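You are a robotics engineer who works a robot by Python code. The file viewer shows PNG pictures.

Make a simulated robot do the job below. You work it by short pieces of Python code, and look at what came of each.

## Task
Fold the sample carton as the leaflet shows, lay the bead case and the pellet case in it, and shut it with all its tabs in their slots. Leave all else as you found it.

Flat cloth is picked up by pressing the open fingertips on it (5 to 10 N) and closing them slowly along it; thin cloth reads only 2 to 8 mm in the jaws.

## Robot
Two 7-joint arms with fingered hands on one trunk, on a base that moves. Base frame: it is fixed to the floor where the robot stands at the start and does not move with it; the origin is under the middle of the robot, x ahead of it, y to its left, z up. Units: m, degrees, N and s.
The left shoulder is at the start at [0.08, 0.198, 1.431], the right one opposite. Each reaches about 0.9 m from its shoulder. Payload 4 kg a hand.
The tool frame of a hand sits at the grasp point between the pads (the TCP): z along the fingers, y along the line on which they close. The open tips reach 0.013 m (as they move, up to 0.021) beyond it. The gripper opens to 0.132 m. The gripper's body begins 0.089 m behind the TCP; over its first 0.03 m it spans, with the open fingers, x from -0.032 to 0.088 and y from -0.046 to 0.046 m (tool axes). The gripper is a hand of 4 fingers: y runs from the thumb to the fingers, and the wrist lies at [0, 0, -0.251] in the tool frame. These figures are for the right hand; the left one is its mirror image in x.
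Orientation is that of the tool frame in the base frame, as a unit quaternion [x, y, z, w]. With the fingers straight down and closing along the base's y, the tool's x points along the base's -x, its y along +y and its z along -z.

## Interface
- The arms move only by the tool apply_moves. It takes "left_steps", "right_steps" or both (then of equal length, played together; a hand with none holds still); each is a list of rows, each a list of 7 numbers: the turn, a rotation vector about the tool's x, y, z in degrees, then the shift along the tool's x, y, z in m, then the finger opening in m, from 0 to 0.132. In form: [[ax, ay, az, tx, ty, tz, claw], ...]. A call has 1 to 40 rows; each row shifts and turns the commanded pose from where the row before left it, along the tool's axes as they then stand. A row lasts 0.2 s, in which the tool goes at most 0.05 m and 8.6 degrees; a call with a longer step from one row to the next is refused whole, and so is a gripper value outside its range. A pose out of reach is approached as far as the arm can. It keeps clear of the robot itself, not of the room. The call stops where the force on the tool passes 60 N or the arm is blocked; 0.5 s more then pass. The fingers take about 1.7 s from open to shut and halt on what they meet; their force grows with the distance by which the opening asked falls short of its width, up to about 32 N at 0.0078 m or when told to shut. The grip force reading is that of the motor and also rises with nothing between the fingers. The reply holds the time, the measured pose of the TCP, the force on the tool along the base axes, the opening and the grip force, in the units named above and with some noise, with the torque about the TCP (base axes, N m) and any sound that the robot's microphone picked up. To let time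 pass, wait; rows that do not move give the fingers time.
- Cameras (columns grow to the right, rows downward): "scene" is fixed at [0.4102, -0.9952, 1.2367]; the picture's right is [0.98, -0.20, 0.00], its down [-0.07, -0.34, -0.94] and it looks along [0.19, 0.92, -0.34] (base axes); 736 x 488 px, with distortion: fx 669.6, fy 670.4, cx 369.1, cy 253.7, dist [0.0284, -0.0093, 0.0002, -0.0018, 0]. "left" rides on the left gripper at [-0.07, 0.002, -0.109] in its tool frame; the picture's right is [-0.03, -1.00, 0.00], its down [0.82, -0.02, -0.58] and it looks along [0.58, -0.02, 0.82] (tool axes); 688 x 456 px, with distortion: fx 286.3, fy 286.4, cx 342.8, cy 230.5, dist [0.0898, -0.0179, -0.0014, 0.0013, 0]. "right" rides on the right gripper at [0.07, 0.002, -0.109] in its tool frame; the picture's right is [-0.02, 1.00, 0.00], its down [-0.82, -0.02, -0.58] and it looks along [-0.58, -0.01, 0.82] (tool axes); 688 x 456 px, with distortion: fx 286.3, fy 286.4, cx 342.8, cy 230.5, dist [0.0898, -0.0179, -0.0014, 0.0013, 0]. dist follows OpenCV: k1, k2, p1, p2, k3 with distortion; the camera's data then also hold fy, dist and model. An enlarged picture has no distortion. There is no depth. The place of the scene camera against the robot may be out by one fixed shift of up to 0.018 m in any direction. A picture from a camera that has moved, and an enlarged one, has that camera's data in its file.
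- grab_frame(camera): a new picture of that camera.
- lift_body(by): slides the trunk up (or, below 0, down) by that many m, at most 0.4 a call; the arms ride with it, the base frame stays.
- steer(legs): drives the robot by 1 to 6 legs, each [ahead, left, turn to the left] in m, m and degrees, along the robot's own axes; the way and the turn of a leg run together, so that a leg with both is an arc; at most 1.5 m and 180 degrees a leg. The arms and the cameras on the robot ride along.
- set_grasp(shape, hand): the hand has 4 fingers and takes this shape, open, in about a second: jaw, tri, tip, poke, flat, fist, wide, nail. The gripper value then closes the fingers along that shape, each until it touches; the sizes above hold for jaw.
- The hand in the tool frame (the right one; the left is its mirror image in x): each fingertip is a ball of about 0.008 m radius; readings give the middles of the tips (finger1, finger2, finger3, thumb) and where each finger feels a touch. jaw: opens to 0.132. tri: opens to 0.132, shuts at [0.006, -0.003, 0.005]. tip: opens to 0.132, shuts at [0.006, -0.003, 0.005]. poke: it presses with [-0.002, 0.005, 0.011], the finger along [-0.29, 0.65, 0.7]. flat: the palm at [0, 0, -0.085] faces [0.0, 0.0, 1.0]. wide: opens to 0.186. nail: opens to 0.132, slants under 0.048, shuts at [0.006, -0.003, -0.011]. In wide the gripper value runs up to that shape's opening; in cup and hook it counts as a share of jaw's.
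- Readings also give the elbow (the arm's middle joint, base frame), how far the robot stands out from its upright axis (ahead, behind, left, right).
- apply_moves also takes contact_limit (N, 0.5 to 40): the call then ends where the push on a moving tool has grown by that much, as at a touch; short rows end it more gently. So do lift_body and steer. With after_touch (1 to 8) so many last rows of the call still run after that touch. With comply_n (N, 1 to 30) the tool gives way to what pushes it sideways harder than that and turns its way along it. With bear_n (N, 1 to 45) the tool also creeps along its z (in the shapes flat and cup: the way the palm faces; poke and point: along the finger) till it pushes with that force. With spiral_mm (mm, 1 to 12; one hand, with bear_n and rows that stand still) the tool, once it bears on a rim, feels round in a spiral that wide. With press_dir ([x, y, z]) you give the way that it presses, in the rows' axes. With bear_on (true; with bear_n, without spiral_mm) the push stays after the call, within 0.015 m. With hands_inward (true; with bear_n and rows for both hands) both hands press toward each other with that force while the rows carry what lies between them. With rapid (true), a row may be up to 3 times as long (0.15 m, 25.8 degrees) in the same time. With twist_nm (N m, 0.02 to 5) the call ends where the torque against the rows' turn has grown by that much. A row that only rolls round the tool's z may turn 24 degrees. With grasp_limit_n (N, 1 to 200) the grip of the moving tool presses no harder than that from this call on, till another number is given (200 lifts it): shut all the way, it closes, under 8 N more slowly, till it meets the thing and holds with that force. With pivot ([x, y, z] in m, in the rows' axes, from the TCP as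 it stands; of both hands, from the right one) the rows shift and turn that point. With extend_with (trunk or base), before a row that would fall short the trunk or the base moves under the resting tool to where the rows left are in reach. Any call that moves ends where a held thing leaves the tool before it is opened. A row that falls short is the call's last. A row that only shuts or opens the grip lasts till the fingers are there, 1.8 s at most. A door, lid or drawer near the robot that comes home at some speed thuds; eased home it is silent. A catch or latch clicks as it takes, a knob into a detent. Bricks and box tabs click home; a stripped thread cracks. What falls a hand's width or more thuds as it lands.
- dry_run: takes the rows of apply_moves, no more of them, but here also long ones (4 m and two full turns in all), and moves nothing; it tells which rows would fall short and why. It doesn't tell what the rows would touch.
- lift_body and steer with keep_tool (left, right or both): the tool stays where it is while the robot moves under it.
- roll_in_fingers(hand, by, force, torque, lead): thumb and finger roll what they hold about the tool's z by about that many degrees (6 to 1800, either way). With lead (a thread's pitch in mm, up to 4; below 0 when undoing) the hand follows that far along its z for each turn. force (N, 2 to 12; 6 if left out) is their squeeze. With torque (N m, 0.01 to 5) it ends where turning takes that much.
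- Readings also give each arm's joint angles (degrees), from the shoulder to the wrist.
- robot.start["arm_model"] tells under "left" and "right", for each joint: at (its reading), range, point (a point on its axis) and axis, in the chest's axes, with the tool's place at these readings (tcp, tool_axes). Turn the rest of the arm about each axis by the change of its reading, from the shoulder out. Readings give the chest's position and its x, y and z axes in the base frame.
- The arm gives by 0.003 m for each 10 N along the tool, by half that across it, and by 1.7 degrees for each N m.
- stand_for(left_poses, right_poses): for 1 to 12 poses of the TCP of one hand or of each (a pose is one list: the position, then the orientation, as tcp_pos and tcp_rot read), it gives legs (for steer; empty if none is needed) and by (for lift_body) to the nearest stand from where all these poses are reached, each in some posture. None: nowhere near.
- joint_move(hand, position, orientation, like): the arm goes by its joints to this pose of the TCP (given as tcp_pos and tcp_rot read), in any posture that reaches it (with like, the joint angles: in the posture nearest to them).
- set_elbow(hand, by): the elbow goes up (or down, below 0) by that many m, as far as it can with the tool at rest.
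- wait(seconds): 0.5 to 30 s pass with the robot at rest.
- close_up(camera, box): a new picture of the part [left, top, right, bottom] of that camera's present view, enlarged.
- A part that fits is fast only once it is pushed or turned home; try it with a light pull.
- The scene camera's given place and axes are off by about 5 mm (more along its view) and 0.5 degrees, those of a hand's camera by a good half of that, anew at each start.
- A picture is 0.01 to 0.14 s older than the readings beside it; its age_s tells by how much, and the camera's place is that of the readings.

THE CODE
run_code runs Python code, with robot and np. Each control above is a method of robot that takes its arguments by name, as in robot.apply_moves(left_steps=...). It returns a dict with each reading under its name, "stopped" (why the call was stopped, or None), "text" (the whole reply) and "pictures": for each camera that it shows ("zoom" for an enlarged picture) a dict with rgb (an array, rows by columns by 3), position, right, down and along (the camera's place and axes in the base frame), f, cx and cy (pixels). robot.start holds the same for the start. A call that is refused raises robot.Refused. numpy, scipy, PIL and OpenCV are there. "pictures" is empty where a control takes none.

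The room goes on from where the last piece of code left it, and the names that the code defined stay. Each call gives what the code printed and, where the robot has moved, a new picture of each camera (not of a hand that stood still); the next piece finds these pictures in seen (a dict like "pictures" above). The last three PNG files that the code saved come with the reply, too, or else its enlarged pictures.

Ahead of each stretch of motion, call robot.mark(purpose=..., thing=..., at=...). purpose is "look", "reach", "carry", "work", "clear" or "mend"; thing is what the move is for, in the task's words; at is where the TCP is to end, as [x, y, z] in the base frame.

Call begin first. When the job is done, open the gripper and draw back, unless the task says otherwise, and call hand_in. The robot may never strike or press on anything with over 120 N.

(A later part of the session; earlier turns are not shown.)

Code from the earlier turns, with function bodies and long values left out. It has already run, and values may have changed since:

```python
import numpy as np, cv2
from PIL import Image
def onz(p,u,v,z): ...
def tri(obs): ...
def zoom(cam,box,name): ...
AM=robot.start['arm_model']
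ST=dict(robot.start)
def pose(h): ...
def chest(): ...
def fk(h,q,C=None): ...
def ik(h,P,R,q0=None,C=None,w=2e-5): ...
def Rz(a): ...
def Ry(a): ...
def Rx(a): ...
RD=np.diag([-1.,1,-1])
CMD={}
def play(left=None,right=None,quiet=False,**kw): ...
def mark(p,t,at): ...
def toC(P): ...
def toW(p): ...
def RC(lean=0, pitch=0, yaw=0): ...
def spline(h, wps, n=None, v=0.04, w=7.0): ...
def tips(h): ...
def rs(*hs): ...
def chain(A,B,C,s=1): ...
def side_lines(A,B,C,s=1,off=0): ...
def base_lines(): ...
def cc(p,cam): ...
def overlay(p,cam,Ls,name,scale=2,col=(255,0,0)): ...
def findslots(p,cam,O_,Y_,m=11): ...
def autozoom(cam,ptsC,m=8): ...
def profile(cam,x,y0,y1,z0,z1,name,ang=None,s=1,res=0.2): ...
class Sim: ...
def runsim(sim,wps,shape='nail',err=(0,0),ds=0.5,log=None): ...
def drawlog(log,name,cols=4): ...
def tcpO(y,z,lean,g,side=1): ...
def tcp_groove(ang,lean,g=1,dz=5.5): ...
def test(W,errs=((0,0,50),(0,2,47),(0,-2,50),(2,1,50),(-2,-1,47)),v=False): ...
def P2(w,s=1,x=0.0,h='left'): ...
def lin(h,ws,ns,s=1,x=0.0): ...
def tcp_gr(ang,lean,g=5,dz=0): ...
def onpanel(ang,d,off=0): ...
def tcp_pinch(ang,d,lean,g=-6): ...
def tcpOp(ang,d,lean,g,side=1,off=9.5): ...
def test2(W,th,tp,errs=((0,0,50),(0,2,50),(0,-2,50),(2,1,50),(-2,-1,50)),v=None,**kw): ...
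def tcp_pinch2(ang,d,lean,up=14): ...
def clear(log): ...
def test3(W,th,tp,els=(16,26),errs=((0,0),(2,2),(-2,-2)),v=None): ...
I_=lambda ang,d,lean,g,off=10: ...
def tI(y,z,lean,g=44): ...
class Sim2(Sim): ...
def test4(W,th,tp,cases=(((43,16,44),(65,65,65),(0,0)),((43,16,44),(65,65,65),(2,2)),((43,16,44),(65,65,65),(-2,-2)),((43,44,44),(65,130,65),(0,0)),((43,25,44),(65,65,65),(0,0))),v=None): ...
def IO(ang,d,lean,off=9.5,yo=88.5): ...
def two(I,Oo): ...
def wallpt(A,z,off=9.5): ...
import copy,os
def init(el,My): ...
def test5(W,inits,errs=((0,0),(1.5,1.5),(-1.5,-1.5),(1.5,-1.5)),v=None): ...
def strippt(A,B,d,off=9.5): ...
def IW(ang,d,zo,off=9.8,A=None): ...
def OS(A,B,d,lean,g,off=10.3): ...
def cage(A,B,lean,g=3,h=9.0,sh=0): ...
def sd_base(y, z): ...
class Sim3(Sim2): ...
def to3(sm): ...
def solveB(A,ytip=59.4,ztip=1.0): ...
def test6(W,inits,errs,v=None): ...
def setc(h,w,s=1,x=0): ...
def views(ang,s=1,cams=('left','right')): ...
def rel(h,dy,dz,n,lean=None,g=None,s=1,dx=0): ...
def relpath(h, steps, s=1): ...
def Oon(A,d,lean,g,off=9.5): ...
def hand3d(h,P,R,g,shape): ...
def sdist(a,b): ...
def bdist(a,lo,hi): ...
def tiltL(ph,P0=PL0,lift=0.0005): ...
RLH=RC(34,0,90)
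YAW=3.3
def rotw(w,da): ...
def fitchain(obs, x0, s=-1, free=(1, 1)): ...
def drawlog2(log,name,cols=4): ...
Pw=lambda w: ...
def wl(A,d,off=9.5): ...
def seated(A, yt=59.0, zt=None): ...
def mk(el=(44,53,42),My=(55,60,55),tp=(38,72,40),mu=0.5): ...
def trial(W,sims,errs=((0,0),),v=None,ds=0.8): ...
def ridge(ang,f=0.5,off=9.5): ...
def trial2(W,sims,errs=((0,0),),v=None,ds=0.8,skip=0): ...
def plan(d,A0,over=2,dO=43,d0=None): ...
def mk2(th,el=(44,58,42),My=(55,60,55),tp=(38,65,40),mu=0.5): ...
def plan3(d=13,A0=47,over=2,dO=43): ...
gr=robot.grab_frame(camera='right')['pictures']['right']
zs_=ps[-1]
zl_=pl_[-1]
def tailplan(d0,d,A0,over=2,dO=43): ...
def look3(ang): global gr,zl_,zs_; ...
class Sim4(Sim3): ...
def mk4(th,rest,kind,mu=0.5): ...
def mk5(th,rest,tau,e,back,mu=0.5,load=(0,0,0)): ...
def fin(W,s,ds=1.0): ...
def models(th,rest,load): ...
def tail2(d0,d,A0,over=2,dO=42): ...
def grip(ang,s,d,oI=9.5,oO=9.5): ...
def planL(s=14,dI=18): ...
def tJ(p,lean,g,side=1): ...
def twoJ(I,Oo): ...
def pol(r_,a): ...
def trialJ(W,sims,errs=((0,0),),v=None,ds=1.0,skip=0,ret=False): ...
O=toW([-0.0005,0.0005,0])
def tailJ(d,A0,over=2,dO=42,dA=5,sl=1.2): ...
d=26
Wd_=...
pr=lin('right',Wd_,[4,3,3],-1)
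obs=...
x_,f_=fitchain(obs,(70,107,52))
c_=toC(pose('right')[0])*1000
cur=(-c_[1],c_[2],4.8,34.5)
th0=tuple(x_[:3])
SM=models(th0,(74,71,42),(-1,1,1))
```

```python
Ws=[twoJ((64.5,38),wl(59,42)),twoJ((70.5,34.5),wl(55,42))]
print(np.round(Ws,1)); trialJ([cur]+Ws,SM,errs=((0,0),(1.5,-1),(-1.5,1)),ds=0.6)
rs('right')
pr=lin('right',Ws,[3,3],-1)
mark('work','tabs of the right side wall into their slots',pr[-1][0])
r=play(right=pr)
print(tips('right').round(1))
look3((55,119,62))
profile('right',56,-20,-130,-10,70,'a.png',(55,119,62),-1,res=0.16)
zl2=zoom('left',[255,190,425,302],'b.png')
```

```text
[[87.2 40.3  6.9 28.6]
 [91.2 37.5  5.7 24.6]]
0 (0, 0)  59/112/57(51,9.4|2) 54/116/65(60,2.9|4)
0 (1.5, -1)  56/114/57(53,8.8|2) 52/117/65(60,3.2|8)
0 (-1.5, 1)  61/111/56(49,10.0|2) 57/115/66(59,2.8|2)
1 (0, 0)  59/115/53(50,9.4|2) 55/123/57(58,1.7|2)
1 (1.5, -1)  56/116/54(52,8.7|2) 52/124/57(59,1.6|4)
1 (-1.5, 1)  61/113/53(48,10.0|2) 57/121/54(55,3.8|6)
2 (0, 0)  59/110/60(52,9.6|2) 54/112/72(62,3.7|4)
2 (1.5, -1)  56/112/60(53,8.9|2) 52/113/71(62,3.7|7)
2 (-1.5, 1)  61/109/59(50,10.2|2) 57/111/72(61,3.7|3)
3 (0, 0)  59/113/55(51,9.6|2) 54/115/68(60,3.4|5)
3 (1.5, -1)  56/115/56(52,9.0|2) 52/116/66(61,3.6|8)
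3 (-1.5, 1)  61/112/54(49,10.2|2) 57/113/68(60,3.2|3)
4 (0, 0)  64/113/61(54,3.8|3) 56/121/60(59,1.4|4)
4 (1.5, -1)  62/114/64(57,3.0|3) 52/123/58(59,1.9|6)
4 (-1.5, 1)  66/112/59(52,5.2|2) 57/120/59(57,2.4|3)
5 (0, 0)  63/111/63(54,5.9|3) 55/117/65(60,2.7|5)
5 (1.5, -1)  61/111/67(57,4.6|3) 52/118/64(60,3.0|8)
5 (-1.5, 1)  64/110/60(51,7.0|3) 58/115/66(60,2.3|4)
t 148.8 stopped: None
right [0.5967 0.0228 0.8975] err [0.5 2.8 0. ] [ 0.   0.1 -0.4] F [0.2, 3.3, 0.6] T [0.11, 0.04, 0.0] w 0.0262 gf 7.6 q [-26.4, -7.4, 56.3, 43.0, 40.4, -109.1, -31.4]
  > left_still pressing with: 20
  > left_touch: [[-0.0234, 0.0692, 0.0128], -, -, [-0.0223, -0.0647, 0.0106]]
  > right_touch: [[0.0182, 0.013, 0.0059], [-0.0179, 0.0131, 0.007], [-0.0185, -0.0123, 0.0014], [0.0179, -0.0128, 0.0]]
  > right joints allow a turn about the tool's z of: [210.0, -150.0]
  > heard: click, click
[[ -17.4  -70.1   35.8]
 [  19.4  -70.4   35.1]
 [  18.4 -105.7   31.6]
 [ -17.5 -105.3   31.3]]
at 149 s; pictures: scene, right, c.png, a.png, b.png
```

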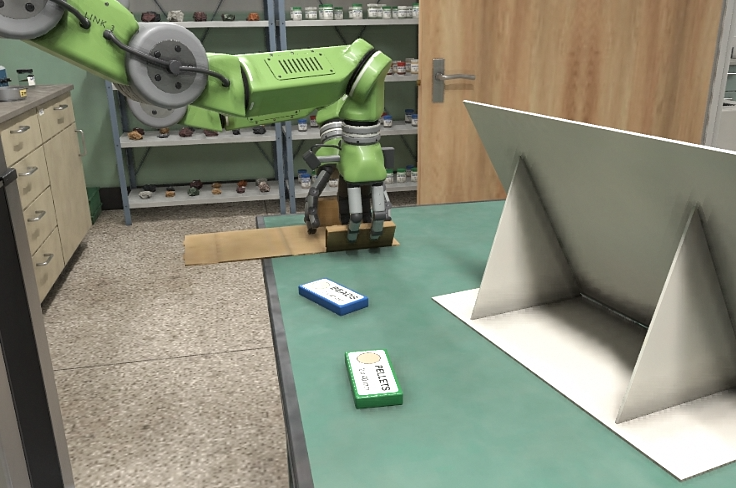

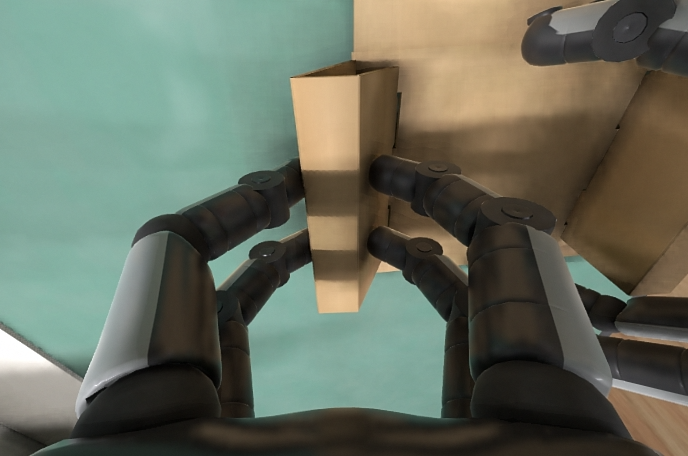

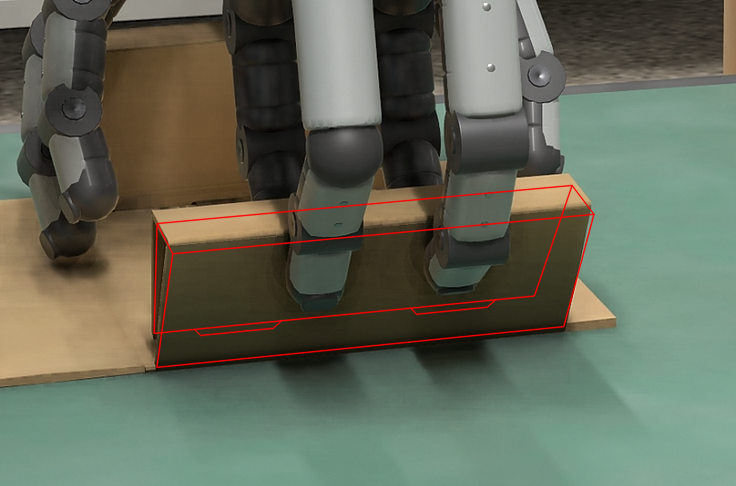

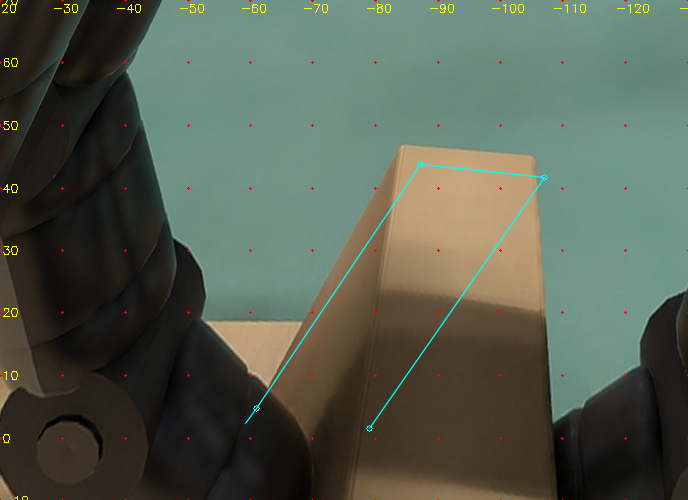

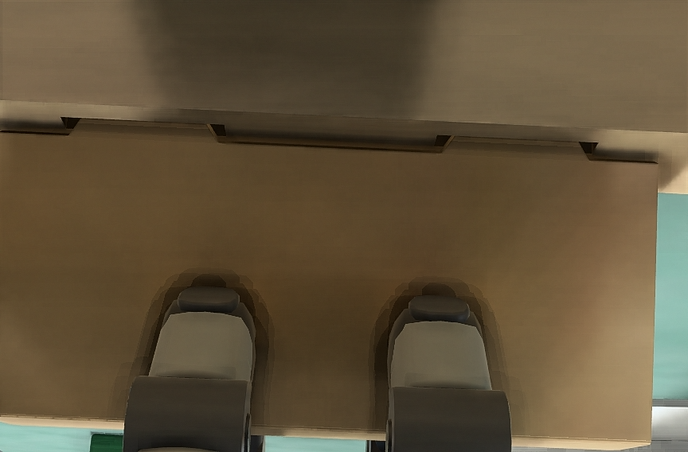

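```python
Wu=[tJ(wl(59,42),5,32),tJ(wl(70,42),4,32),tJ(wl(82,42),2,32),tJ(wl(93,42),0,32)]
print(np.round(Wu,1))
rs('right')
pr=lin('right',Wu,[2,3,3,3],-1); pr+=[pr[-1]]*3
mark('work','right side wall of the carton',pr[-1][0])
r=play(right=pr)
print(tips('right').round(1)); print(tips('left').round(1))
profile('right',56,-20,-120,-10,70,'a.png',(90,90,90),-1,res=0.16)
profile('right',-56,-20,-120,-10,70,'b.png',(90,90,90),-1,res=0.16)
zs_=autozoom('scene',[(x,y,z) for x in(-70,70) for y in(-100,-50) for z in(0,70)])[-1]; overlay(zs_,'scene',side_lines(90,90,90,-1)+base_lines(),'c.png',scale=1)
```

```text
[[85.3 39.7  5.  32. ]
 [78.7 44.4  4.  32. ]
 [70.4 47.6  2.  32. ]
 [62.3 48.9  0.  32. ]]
t 152.1 stopped: None
right [0.5953 0.041  0.9066] err [ 0.8 -7.9 -2.3] [-0.5  0.6 -0.3] F [2.7, -9.8, -6.5] T [0.04, -0.01, 0.03] w 0.0314 gf 0.1 q [-32.0, -2.4, 55.9, 38.2, 36.7, -112.7, -24.0]
  > left_mean force: [-0.31, 3.7, 20.45]
  > left_still pressing with: 20
  > left_touch: [[-0.0232, 0.0688, 0.0131], -, -, [-0.0216, -0.0642, 0.0101]]
  > right_mean force: [2.82, -10.1, -5.79]
  > right_touch: [-, -, [-0.0185, -0.0151, 0.0033], [0.0196, -0.015, 0.0028]]
  > right joints allow a turn about the tool's z of: [200.0, -150.0]
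[[-17.  -48.4  41.8]
 [ 18.2 -48.9  42.7]
 [ 18.2 -91.2  42.3]
 [-18.  -91.1  43.2]]
[[-61.5  16.7  13.2]
 [-60.4 -14.4  32.2]
 [ 67.7 -12.7  30.9]
 [ 67.1  17.3   9.4]]
at 152 s; pictures: scene, right, a.png, b.png, c.png
```

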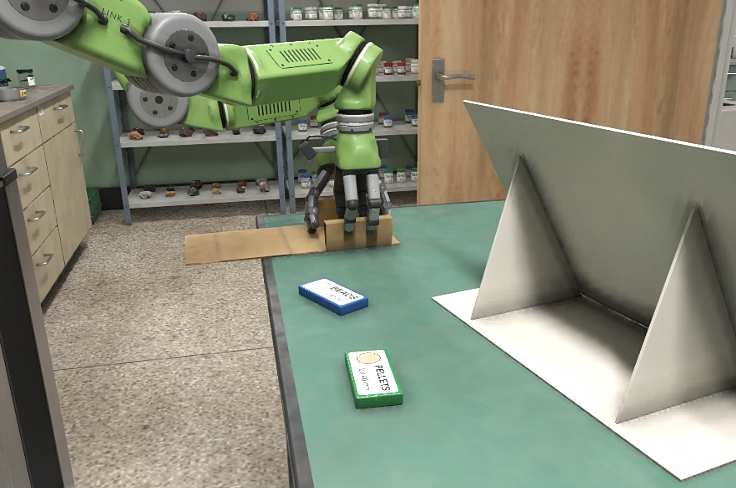

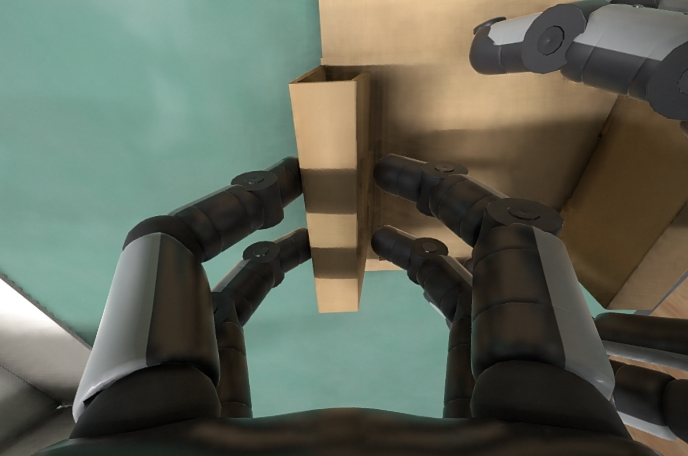

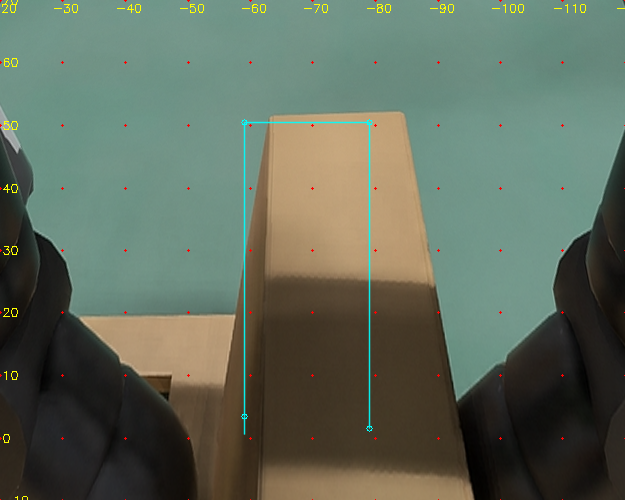

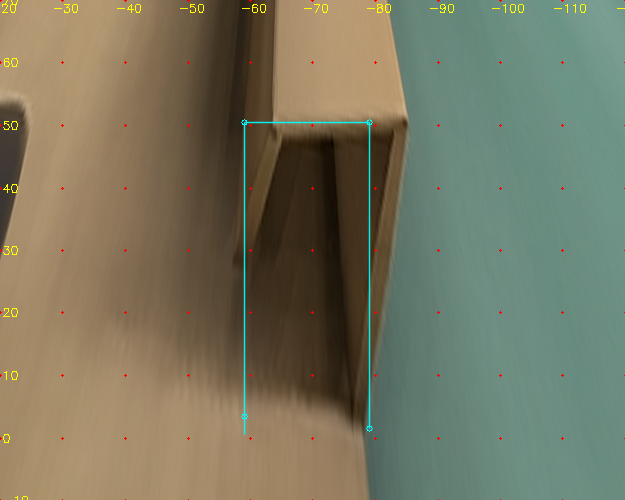

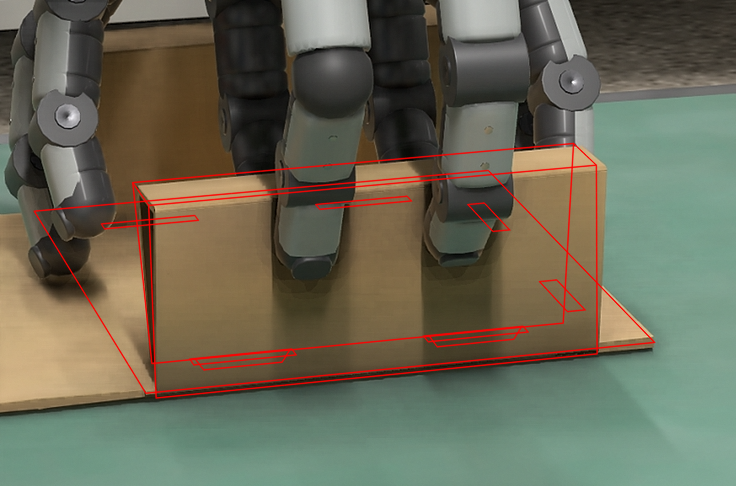

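```python
pr=rel('right',-5.5,-3,3,s=-1); pr+=[pr[-1]]*2
mark('work','right side wall of the carton',pr[-1][0])
r=play(right=pr)
print(tips('right').round(1)); print(tips('left').round(1))
profile('right',56,-20,-120,-10,70,'a.png',(90,90,90),-1,res=0.16)
profile('right',-56,-20,-120,-10,70,'b.png',(90,90,90),-1,res=0.16)
zs_=autozoom('scene',[(x,y,z) for x in(-70,70) for y in(-100,-50) for z in(0,70)])[-1]; overlay(zs_,'scene',side_lines(90,90,90,-1)+base_lines(),'c.png',scale=1)
```

```text
t 153.2 stopped: None
right [0.595  0.0471 0.9049] err [ 0.8 -7.3 -1. ] [-0.7  0.3 -0.2] F [3.7, -12.2, -1.7] T [-0.03, 0.03, 0.05] w 0.0309 gf 0.0 q [-32.6, -1.2, 55.0, 37.4, 36.3, -112.1, -23.7]
  > left_mean force: [0.19, 5.73, 19.25]
  > left_still pressing with: 20
  > left_touch: [[-0.0222, 0.0687, 0.0137], -, -, [-0.0216, -0.0637, 0.0101]]
  > right_mean force: [2.66, -11.28, -1.57]
  > right_touch: [-, -, [-0.0176, -0.0143, 0.0032], [0.019, -0.015, 0.0045]]
  > right joints allow a turn about the tool's z of: [200.0, -150.0]
[[-17.  -42.4  40. ]
 [ 18.2 -42.8  40.9]
 [ 17.9 -83.9  41. ]
 [-17.2 -83.7  41.2]]
[[-61.5  17.9  12.3]
 [-60.4 -13.2  31.3]
 [ 67.7 -11.6  30.2]
 [ 66.4  19.    9.2]]
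at 153 s; pictures: scene, right, a.png, b.png, c.png
```

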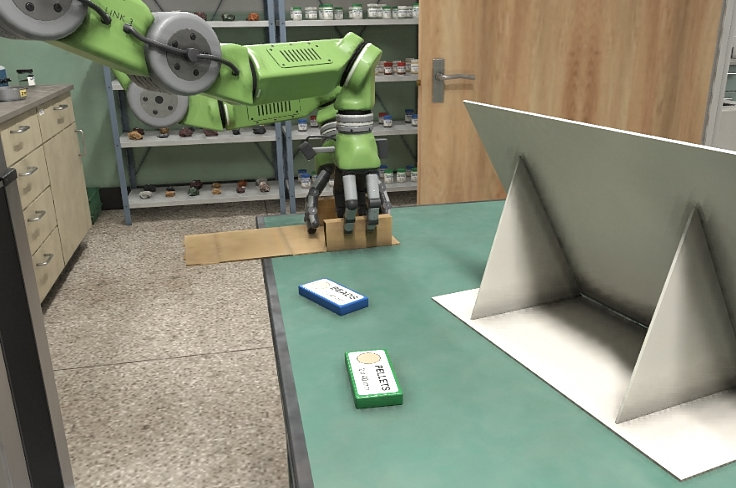

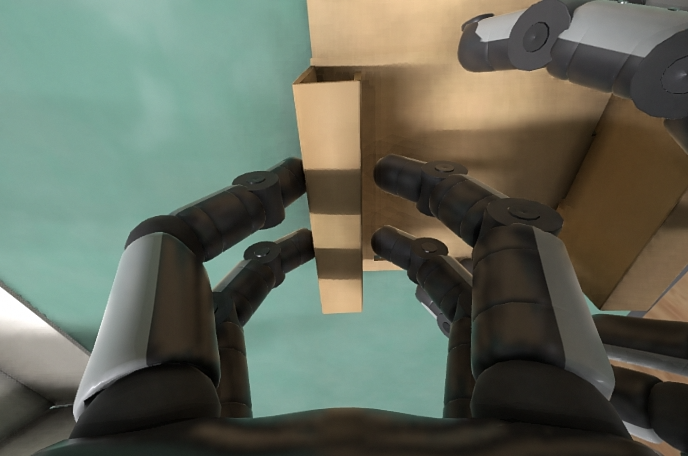

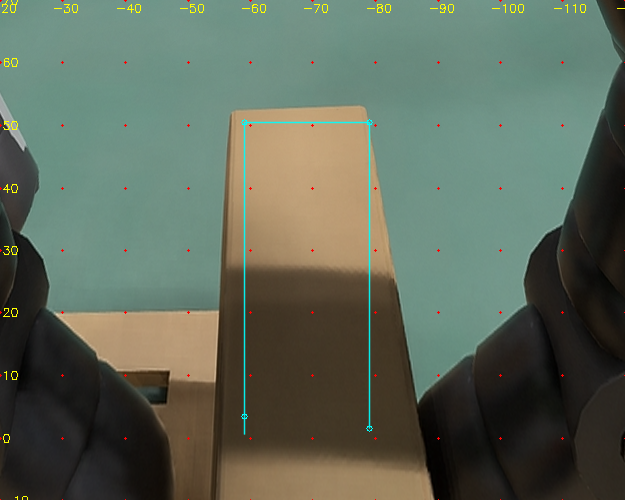

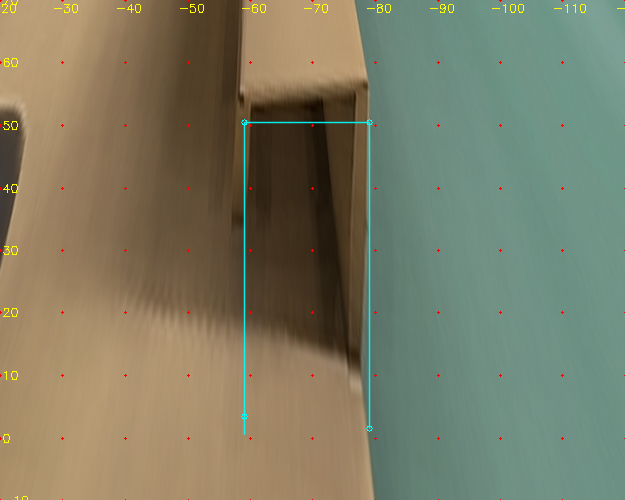

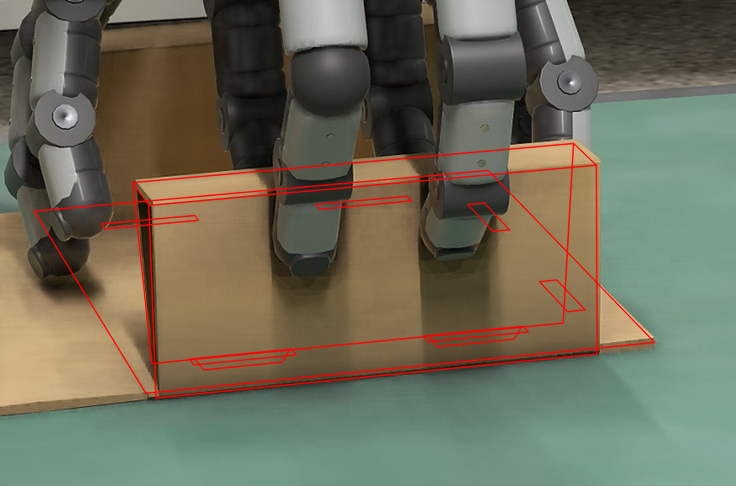

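```python
P0=CMD['right'][0]
pr=relpath('right',[(12,0,0,32,2),(13,12,0,36,1),(15,34,0,46,2)],s=-1)
mark('clear','right side wall of the carton',pr[-1][0])
r=play(right=pr)
print(tips('right').round(1)); print(tips('left').round(1))
gr=robot.grab_frame(camera='right')['pictures']['right']; print({k:v[1].round(1) for k,v in findslots(gr,'right',O,YAW).items()})
profile('right',56,-20,-120,-10,70,'a.png',(90,90,90),-1,res=0.16)
profile('right',-56,-20,-120,-10,70,'b.png',(90,90,90),-1,res=0.16)
zl_=autozoom('left',[(x,y,z) for x in(-60,60) for y in(-60,-50) for z in(0,52)])[-1]; overlay(zl_,'left',side_lines(90,90,90,-1),'c.png',scale=1)
```

```text
t 155.4 stopped: None
right [0.5962 0.0383 0.9398] err [ 1.1 -1.1 -0.1] [-0.2  0.2 -0.4] F [-0.1, -0.8, -0.7] T [0.0, -0.02, -0.02] w 0.0461 gf 0.0 q [-31.2, -4.9, 62.1, 38.8, 40.2, -118.8, -21.4]
  > left_still pressing with: 20
  > left_touch: [[-0.0233, 0.0692, 0.0127], -, -, [-0.0225, -0.0644, 0.011]]
  > right joints allow a turn about the tool's z of: [200.0, -160.0]
[[ -16.5  -42.3   74.2]
 [  19.4  -42.5   74.2]
 [  18.6 -103.4   75.4]
 [ -16.7 -103.5   75.1]]
[[-61.5  18.1  12.6]
 [-60.4 -12.8  31.7]
 [ 67.7 -11.6  30.4]
 [ 66.9  18.    9.3]]
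{}
at 155 s; pictures: scene, right, a.png, b.png, c.png
```

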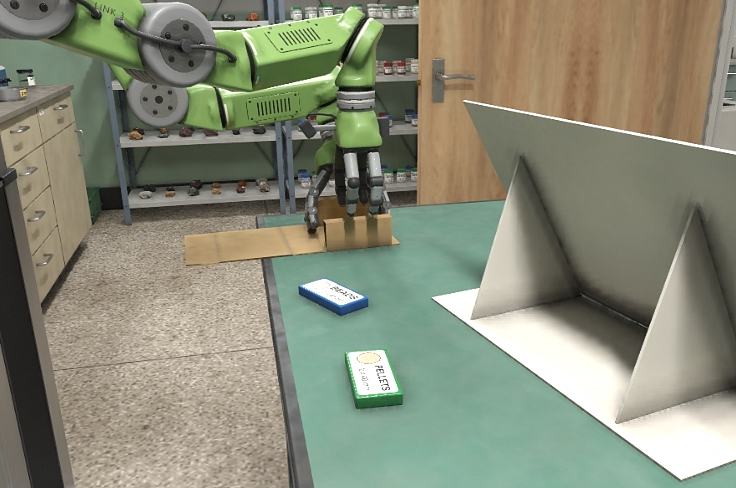

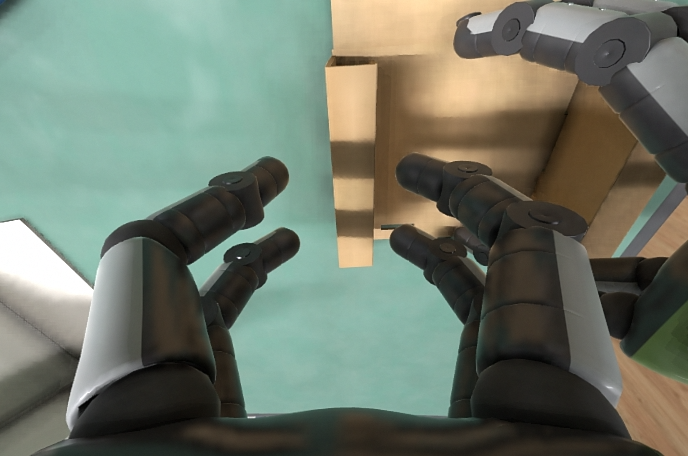

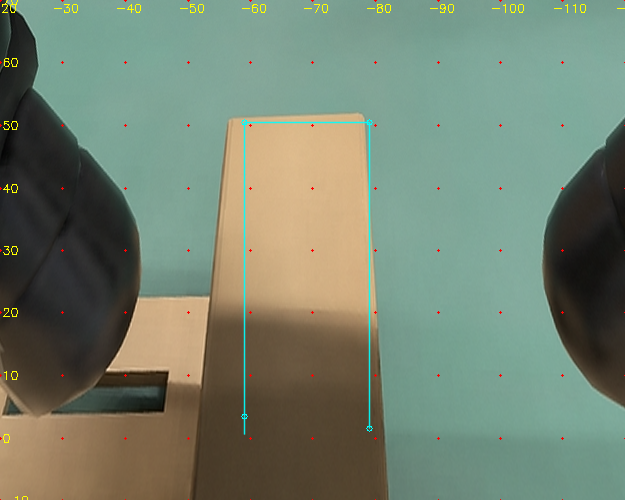

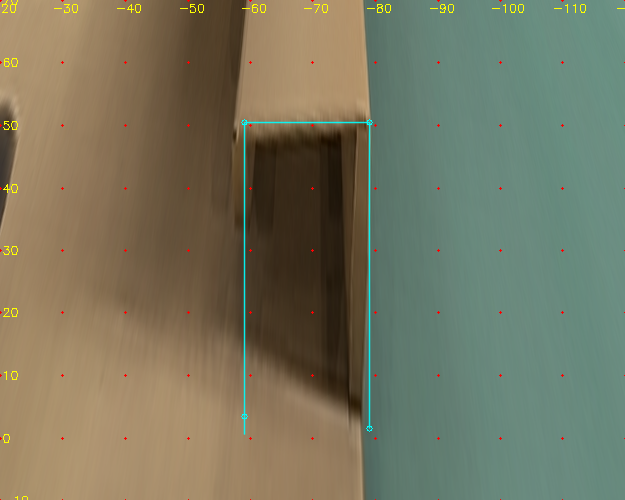

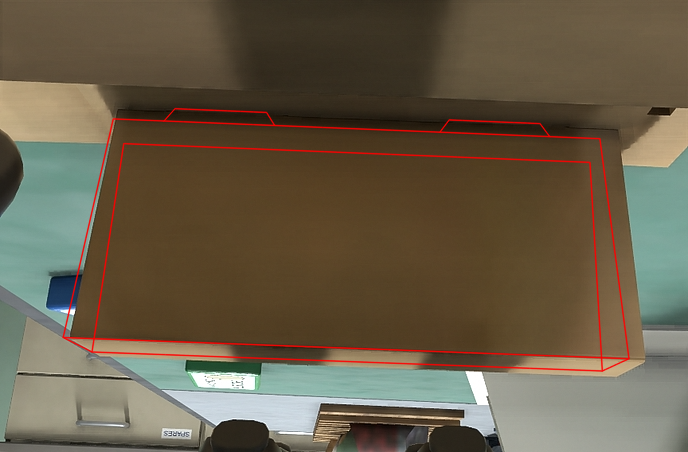

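```python
O=toW([0.0005,0.0018,0])
R0L=np.array([[1,0,0],[0,0,-1],[0,1,0.]])  # columns: tool x,y,z
print(R0L[:,0],R0L[:,1],R0L[:,2],np.linalg.det(R0L))
def lidchain(D,E,F=0):
    a=np.radians([D,D+E,D+E+F]); p=np.array([-58.5,1.5]); out=[p]
    for L_,t in zip((53,117,51.5),a):
        p=p+L_*np.array([-np.cos(t),np.sin(t)]); out.append(p)
    out.append(p+3*np.array([-np.cos(a[2]),np.sin(a[2])])); return np.array(out)
def lidpose(D,E,u=88,y=72,tilt=0,n=0):
    c=lidchain(D,E); t=np.radians(D+E); p=c[1]+u*np.array([-np.cos(t),np.sin(t)])+n*np.array([np.sin(t),np.cos(t)])
    return toW(np.array([p[0],y,p[1]])/1000),Rz(YAW)@Rx(tilt)@Ry(D+E)@R0L
seq=[(0,0),(15,6),(30,12),(45,18),(60,23),(75,27),(88,32),(89,50),(89,65),(89,75)]
print(chest()[0],ST['trunk travel left (down, up)'],ST['stands out'])
rng=np.random.default_rng(0); rg=np.array(AM['left']['range'])
for dz in(0,-0.1):
  C=(chest()[0]+[0,0,dz],chest()[1]); sols=[]
  for k in range(25):
    q,e=ik('left',*lidpose(0,0),rng.uniform(rg[:,0]*0.8,rg[:,1]*0.8),C)
    if e<1e-3 and not any(np.abs(q[4:]-s[4:]).max()<40 for s in sols): sols.append(q)
  for q0 in sols:
    q=q0; qs=[]; es=[]
    for D,E in seq: q,e=ik('left',*lidpose(D,E),q,C); qs.append(q); es.append(e)
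    print(dz,'max err %.4f'%max(es),qs[0].round(0),qs[4].round(0),qs[-1].round(0),'elbow',fk('left',qs[0],C)[2][3].round(2),fk('left',qs[-1],C)[2][3].round(2))
print(ST['left_joint angles'])
```

```text
[1. 0. 0.] [0. 0. 1.] [ 0. -1.  0.] 1.0
[0.1296 0.0013 1.4236] [-0.833, 0.007] [0.544, 0.275, 0.316, 0.29]
0 max err 0.0785 [ 54.   6.  25.   4. 157. 158. -44.] [ 41. -21.  80.   4. 162. 162.  60.] [ 32.  48. -12.  21. 162. 162. 137.] elbow [0.29 0.31 1.13] [0.42 0.33 1.2 ]
0 max err 0.0247 [  54.    6.   25.    4.  114. -158.  -87.] [  40.  -17.   71.    4.  140. -162.   27.] [  32.   43.  -12.   19.  124. -140.   84.] elbow [0.29 0.31 1.13] [0.41 0.32 1.18]
[8.4, 0.9, 12.7, 82.1, 75.4, -121.7, -138.3]
at 155 s; pictures: none, as the robot has not moved
```

```python
R0R=np.array([[-1,0,0],[0,0,1],[0,1,0.]]); print(np.linalg.det(R0R))
def lidR(D,E,u=80,yt=-65,beta=0,gam=0,n=0,roll=0):
    # yt: y of the middle between the tips; n>0 toward the inner face
    c=lidchain(D,E); t=np.radians(D+E); p=c[1]+u*np.array([-np.cos(t),np.sin(t)])+n*np.array([np.sin(t),np.cos(t)])
    R=Rz(YAW)@Ry(D+E+roll)@Rx(beta)@Rz(-gam)@R0R
    return toW(np.array([p[0],yt,p[1]])/1000)-R@np.array([0,0,0.005]),R
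seqR=[(0,0,95,-20,18),(15,8,93,-16,14),(30,16,90,-10,9),(45,20,86,-2,3),(65,12,82,7,-3),(86,8,80,15,-8),(89,30,80,15,-8),(89,50,80,15,-8),(89,66,80,15,-8),(89,70,80,45,-8),(90,90,80,45,-8)]
rg=np.array(AM['right']['range']); sols=[]
pz=lambda s:lidR(s[0],s[1],s[2],beta=s[3],gam=s[4])
for k in range(30):
    q,e=ik('right',*pz(seqR[0]),rng.uniform(rg[:,0]*0.8,rg[:,1]*0.8))
    if e<1e-3 and not any(np.abs(q[4:]-s[4:]).max()<50 for s in sols): sols.append(q)
for q0 in sols:
    q=q0; print('branch')
    for s in seqR:
        q,e=ik('right',*pz(s),q); pts=fk('right',q)[2]; print('  ',s[:2],q.round(0),round(e,4),'elbow',pts[3].round(2),'wrist',pts[5].round(2))
print(ST['right_joint angles'])
q=np.array(ST['right_joint angles'])
for nm,P,R in[('beads',[0.521,-0.168,0.875],Rz(28)@RD),('in1',toW([0,0.026,0.018]),RC(0,0,90)),('pel',[0.53,-0.394,0.875],Rz(-3)@RD),('in2',toW([0,-0.026,0.018]),RC(0,0,90)),('in2b',toW([0,-0.026,0.018]),RC(0,0,-90))]:
    q2,e=ik('right',P,R,q); print(nm,q2.round(0),round(e,4))
```

```text
1.0
branch
   (0, 0) [  0. -26. -10.  99. 102. -80. -96.] 0.0 elbow [ 0.07 -0.2   1.11] wrist [ 0.32 -0.2   0.94]
   (15, 8) [   2.  -24.   -3.  104.  102. -101.  -51.] 0.0 elbow [ 0.1  -0.19  1.1 ] wrist [ 0.38 -0.2   1.  ]
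   (30, 16) [   3.  -16.    0.   98.  115. -117.  -15.] 0.0 elbow [ 0.15 -0.19  1.09] wrist [ 0.45 -0.21  1.01]
   (45, 20) [   4.   -9.   -0.   89.  126. -119.    4.] 0.0 elbow [ 0.19 -0.2   1.09] wrist [ 0.48 -0.21  0.99]
   (65, 12) [   3.   -7.   -2.   83.  131. -112.    8.] 0.0 elbow [ 0.2  -0.2   1.09] wrist [ 0.48 -0.21  0.97]
   (86, 8) [  2.  -6.  -2.  81. 130. -98.  16.] 0.0 elbow [ 0.2  -0.2   1.09] wrist [ 0.48 -0.2   0.96]
   (89, 30) [  1.  -4.   0.  81. 120. -93.  43.] 0.0 elbow [ 0.22 -0.2   1.09] wrist [ 0.51 -0.2   0.99]
   (89, 50) [  1.  -0.   2.  77. 114. -92.  64.] 0.0 elbow [ 0.25 -0.2   1.09] wrist [ 0.54 -0.2   0.99]
   (89, 66) [  1.   4.   2.  72. 110. -93.  80.] 0.0 elbow [ 0.27 -0.2   1.09] wrist [ 0.56 -0.2   0.99]
   (89, 70) [-11. -10.  12.  96.  67. -80. 109.] 0.0 elbow [ 0.22 -0.19  1.09] wrist [ 0.52 -0.14  1.1 ]
   (90, 90) [-10.   2.  12.  81.  73. -98. 128.] 0.0 elbow [ 0.29 -0.18  1.1 ] wrist [ 0.59 -0.13  1.09]
branch
   (0, 0) [   0.  -33.    5.   90. -124.   80.   38.] 0.0 elbow [ 0.07 -0.2   1.12] wrist [ 0.32 -0.2   0.94]
   (15, 8) [   2.  -32.   12.   95. -140.  101.   65.] 0.0 elbow [ 0.1  -0.19  1.11] wrist [ 0.38 -0.2   1.  ]
   (30, 16) [   3.  -23.   15.   89. -143.  117.   85.] 0.0 elbow [ 0.15 -0.19  1.1 ] wrist [ 0.45 -0.21  1.01]
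   (45, 20) [   4.  -16.   14.   79. -136.  119.  101.] 0.0 elbow [ 0.19 -0.2   1.09] wrist [ 0.48 -0.21  0.99]
   (65, 12) [   3.  -14.   13.   73. -122.  112.  114.] 0.0 elbow [ 0.2  -0.2   1.09] wrist [ 0.48 -0.21  0.97]
   (86, 8) [   2.  -14.   15.   70. -110.   99.  134.] 0.0 elbow [ 0.21 -0.2   1.09] wrist [ 0.48 -0.2   0.96]
   (89, 30) [   1.  -12.   20.   68. -115.   93.  165.] 0.0 elbow [ 0.23 -0.2   1.1 ] wrist [ 0.51 -0.2   0.98]
   (89, 50) [   1.  -21.   68.   13. -116.   92.  170.] 0.0 elbow [ 0.3  -0.2   1.18] wrist [ 0.54 -0.2   0.99]
   (89, 66) [   2.   -3.   51.    4. -119.   99.  170.] 0.0305 elbow [ 0.35 -0.2   1.17] wrist [ 0.57 -0.21  0.96]
   (89, 70) [-13. -45.  93.   4. -83.  45. 170.] 0.0871 elbow [ 0.24 -0.19  1.22] wrist [ 0.45 -0.14  1.  ]
   (90, 90) [-34. -43.  93.   4. -32.   5. 170.] 0.1404 elbow [ 0.24 -0.18  1.22] wrist [ 0.43 -0.05  1.01]
[-31.2, -4.9, 62.1, 38.8, 40.2, -118.8, -21.4]
beads [  -5.  -34.   58.   69.   38. -114.  -75.] 0.0
in1 [ -41.   18.   33.   34.   32. -103. -110.] 0.0
pel [  32.  -19.   55.   57.   37. -113.  -81.] 0.0
in2 [ -36.    8.   40.   40.   34. -107. -113.] 0.0
in2b [ -36.    6.   53.   24.   31. -100.   64.] 0.0
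at 155 s; pictures: none, as the robot has not moved
```

```python
BE=np.array([(0.5228,-0.2221),(0.5645,-0.200),(0.5187,-0.115),(0.4778,-0.1361)]); PE=np.array([(0.5035,-0.4406),(0.5505,-0.4433),(0.5554,-0.3468),(0.5092,-0.344)])
def caseframe(Q):
    c=Q.mean(0); a=(Q[2]+Q[3]-Q[0]-Q[1])/2; return c,np.degrees(np.arctan2(a[1],a[0]))-90
cb,yb=caseframe(BE); print(cb,yb,caseframe(PE))
rs('left','right')
P0=toC(CMD['left'][0])
pl=spline('left',[(toW(P0+[0,0,0.040]),RLH,0.112),(toW(P0+[0.002,0.018,0.074]),RLH,0.108),(toW([0.018,0.085,0.112]),RC(32,0,90),0.06),(toW([0.028,0.135,0.108]),RC(28,0,90),0.02)],n=11)
pr=spline('right',[(toW([-0.012,-0.13,0.098]),Rz(9)@RD,0.07),(np.r_[cb+[0.004,0.004],0.945],Rz(yb)@RD,0.118),(np.r_[cb,0.915],Rz(yb)@RD,0.118)],n=11)
print([sdist(hand3d('left',a[0],a[1],a[2]*1000,'jaw'),hand3d('right',b[0],b[1],b[2]*1000,'jaw'))[0] for a,b in zip(pl,pr)])
print([bdist(hand3d('left',a[0]-[0,0,0.008],a[1],a[2]*1000,'jaw'),(-56,57.5,0),(56,80.5,52)) for a in pl])
mark('reach','bead case',np.r_[cb,0.875])
r=play(left=pl,right=pr)
gr=robot.grab_frame(camera='right')['pictures']['right']
def drawcase(p,cam,Q,name,z=0.8725,scale=2):
    Ls=[[toC(np.r_[Q[i],z])*1000,toC(np.r_[Q[(i+1)%4],z])*1000] for i in range(4)]; overlay(p,cam,Ls,name,scale=scale)
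drawcase(gr,'right',BE,'a.png')
ps=autozoom('scene',[(x,y,z) for x in(-80,80) for y in(-80,80) for z in(0,60)]); Image.fromarray(ps[-1]['rgb']).save('c.png')
```

```text
[ 0.521  -0.1683] 27.968040713491064 (array([ 0.5296, -0.3937]), np.float64(-3.142031739367866))
[49.3, 51.2, 69.2, 103.7, 139.5, 181.4, 223.9, 261.1, 290.1, 310.0, 324.5]
[10.7, 23.4, 27.2, 23.9, 26.4, 29.1, 32.4, 40.1, 48.4, 50.6, 53.9]
t 158.2 stopped: None
left [0.6078 0.247  0.9606] err [-3.7 -2.3 -7.4] [ 0.1 -0.2  0.1] F [-0.1, 0.3, -0.2] T [0.01, 0.0, 0.02] w 0.0233 gf 9.0 q [23.0, 3.1, 25.9, 78.3, 92.2, -151.7, -125.9]
right [ 0.5199 -0.1714  0.9147] err [-1.  -3.1 -0.3] [-0.1  0.2 -0.2] F [0.1, 0.5, 0.0] T [-0.02, 0.0, 0.03] w 0.1177 gf 0.1 q [-4.6, -37.5, 63.6, 72.6, 42.5, -122.6, -70.7]
  > left joints allow a turn about the tool's z of: [50.0, -330.0]
  > right joints allow a turn about the tool's z of: [250.0, -110.0]
at 159 s; pictures: scene, right, left, a.png, c.png
```

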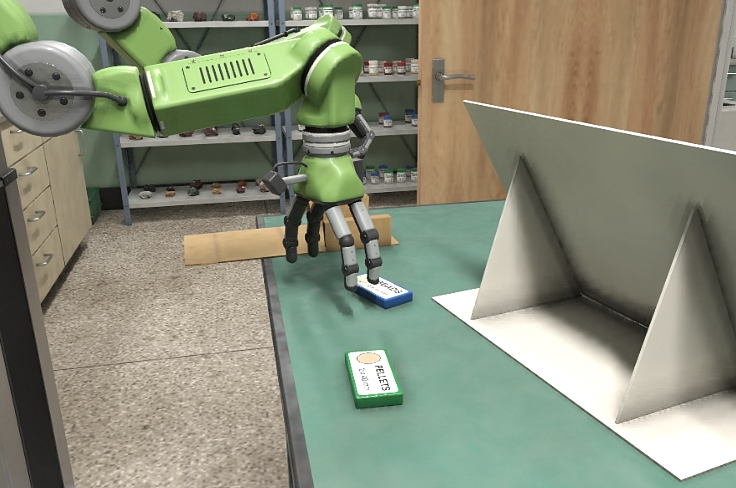

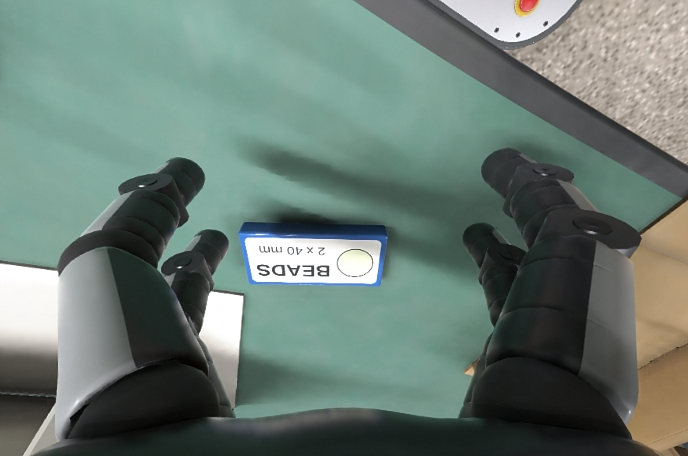

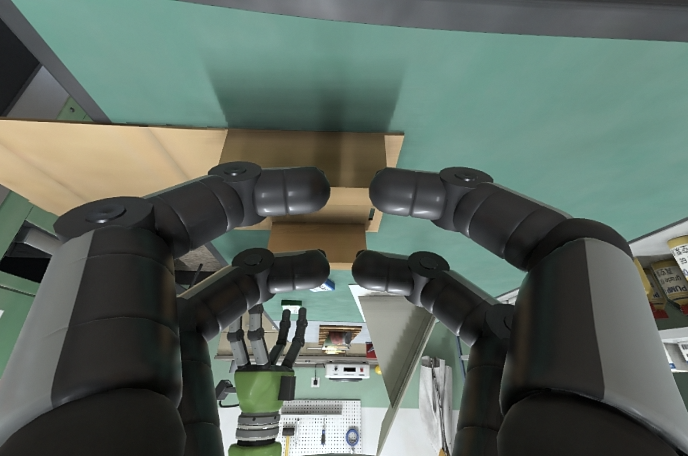

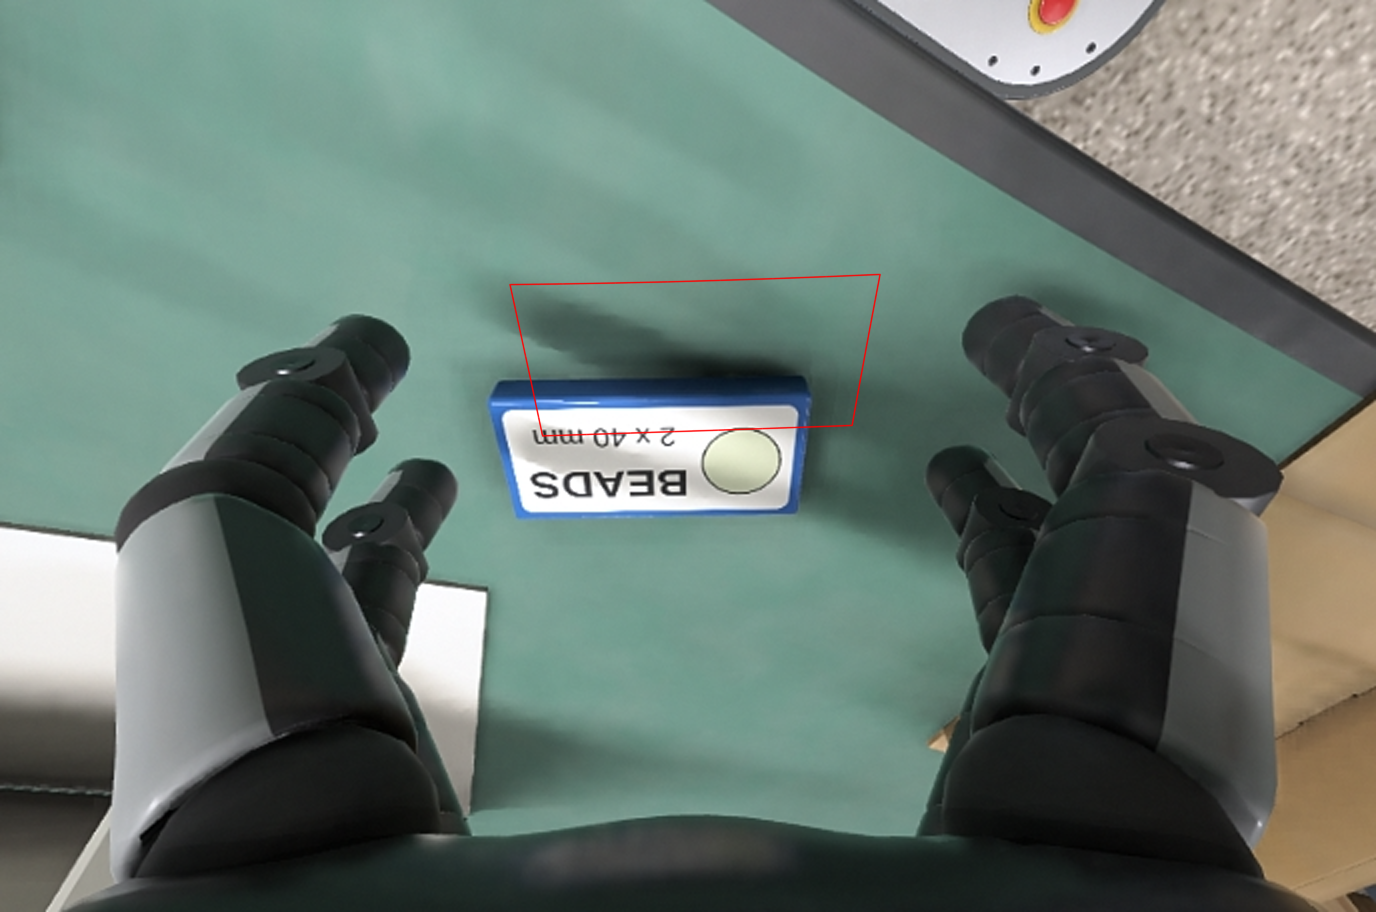

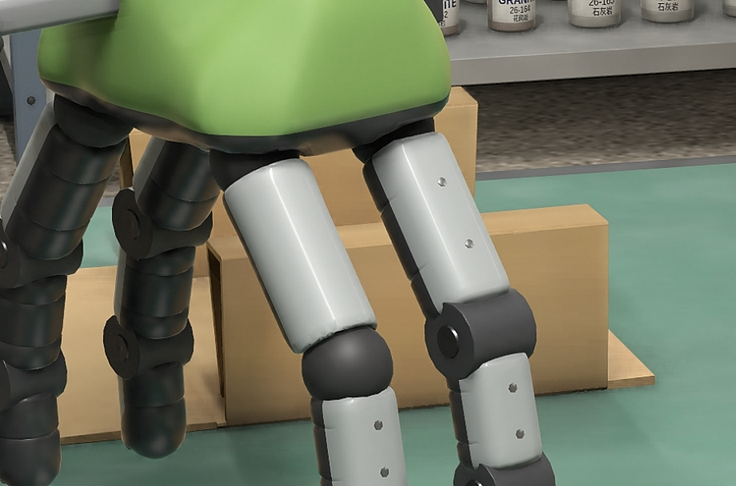

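```python
zr=zoom('right',[225,195,405,314],'a.png')
zs2=zoom('scene',[335,258,425,318],'b.png')
def casecorners(p,cam,kind,z=0.8725):
    # outline of the white label, projected on the case's top
    q=cc(p,cam); hsv=cv2.cvtColor(p['rgb'],cv2.COLOR_RGB2HSV)
    m=((hsv[...,0]>100)&(hsv[...,0]<125)&(hsv[...,1]>120)) if kind=='b' else ((hsv[...,0]>50)&(hsv[...,0]<78)&(hsv[...,1]>130))
    cs_,_=cv2.findContours(cv2.morphologyEx(m.astype(np.uint8),cv2.MORPH_CLOSE,np.ones((5,5))),cv2.RETR_EXTERNAL,cv2.CHAIN_APPROX_NONE)
    hull=cv2.convexHull(np.vstack([c for c in cs_ if len(c)>60])); mk_=np.zeros(m.shape,np.uint8); cv2.fillConvexPoly(mk_,hull,1)
    w=((hsv[...,1]<70)&(hsv[...,2]>150)&(mk_>0)).astype(np.uint8); w=cv2.morphologyEx(w,cv2.MORPH_OPEN,np.ones((3,3)))
    n_,lab,st,ce=cv2.connectedComponentsWithStats(w); i=1+st[1:,4].argmax(); yy,xx=np.nonzero(lab==i)
    h_=cv2.convexHull(np.stack([xx,yy],1).astype(np.int32))[:,0]
    P=np.array([onz(q,u,v,z)[:2] for u,v in h_])*1000; (cx,cy),(a,b),an=cv2.minAreaRect(P.astype(np.float32))
    if a>b: a,b,an=b,a,an-90
    return np.array([cx,cy])/1000,round(a,1),round(b,1),round((an+90)%180-90,1)
print(casecorners(zr,'right','b'))
```

```text
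(array([ 0.587, -0.161]), 40.9, 90.9, 24.3)
at 159 s; pictures: a.png, b.png
```

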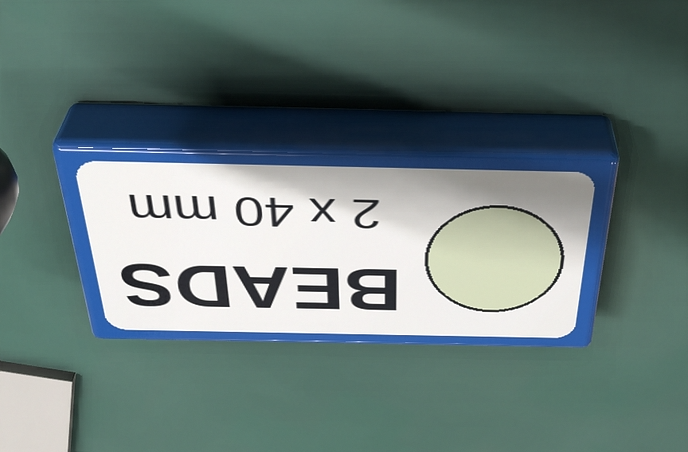

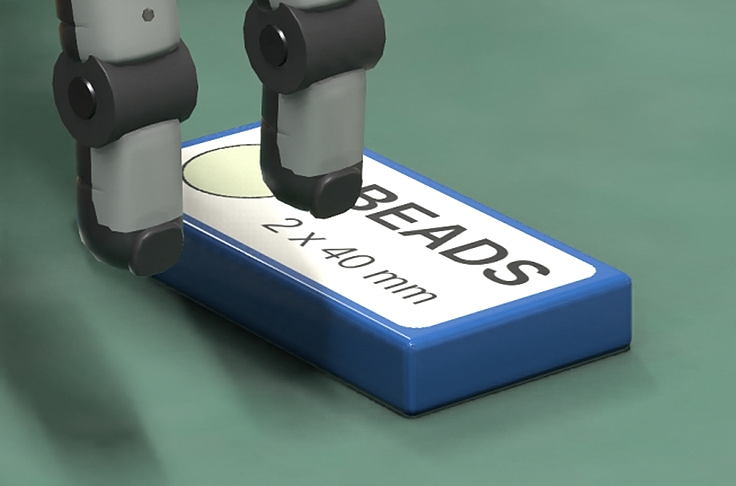

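```python
for a,b in[((54,150),(413,343)),((94,338),(632,280))]:
    X,e=tri([(cc(zr,'right'),*a),(cc(zs2,'scene'),*b)]); print(X,e)
cb,_,_,yb=casecorners(zr,'right','b')
Rb=Rz(yb)@RD
offb=Rb@np.array([0.002,0,0])   # hand 2 mm toward the camera side of the case's middle
rs('right')
pr=spline('right',[(np.r_[cb+offb[:2]+[-0.006,0],0.912],Rb,0.118),(np.r_[cb+offb[:2],0.897],Rb,0.118)],v=0.022)
mark('reach','bead case',np.r_[cb,0.875])
r=play(right=pr)
gr=robot.grab_frame(camera='right')['pictures']['right']
zr=zoom('right',[215,100,475,272],'a.png'); print(casecorners(zr,'right','b'))
```

```text
[ 0.585  -0.2142  0.8736] [0.0004, 0.0004]
[ 0.6268 -0.1957  0.873 ] [0.0004, 0.0004]
t 160.2 stopped: None
right [ 0.584  -0.1598  0.8964] err [-1.2  2.1 -0.6] [-0.2  0.1 -0.1] F [-0.4, 0.3, 0.0] T [-0.02, -0.03, 0.01] w 0.1177 gf 0.1 q [-5.7, -21.4, 57.7, 59.3, 39.4, -117.6, -68.8]
  > right joints allow a turn about the tool's z of: [250.0, -110.0]
(array([ 0.5849, -0.1618]), 41.2, 91.6, 24.4)
at 160 s; pictures: scene, right, a.png
```

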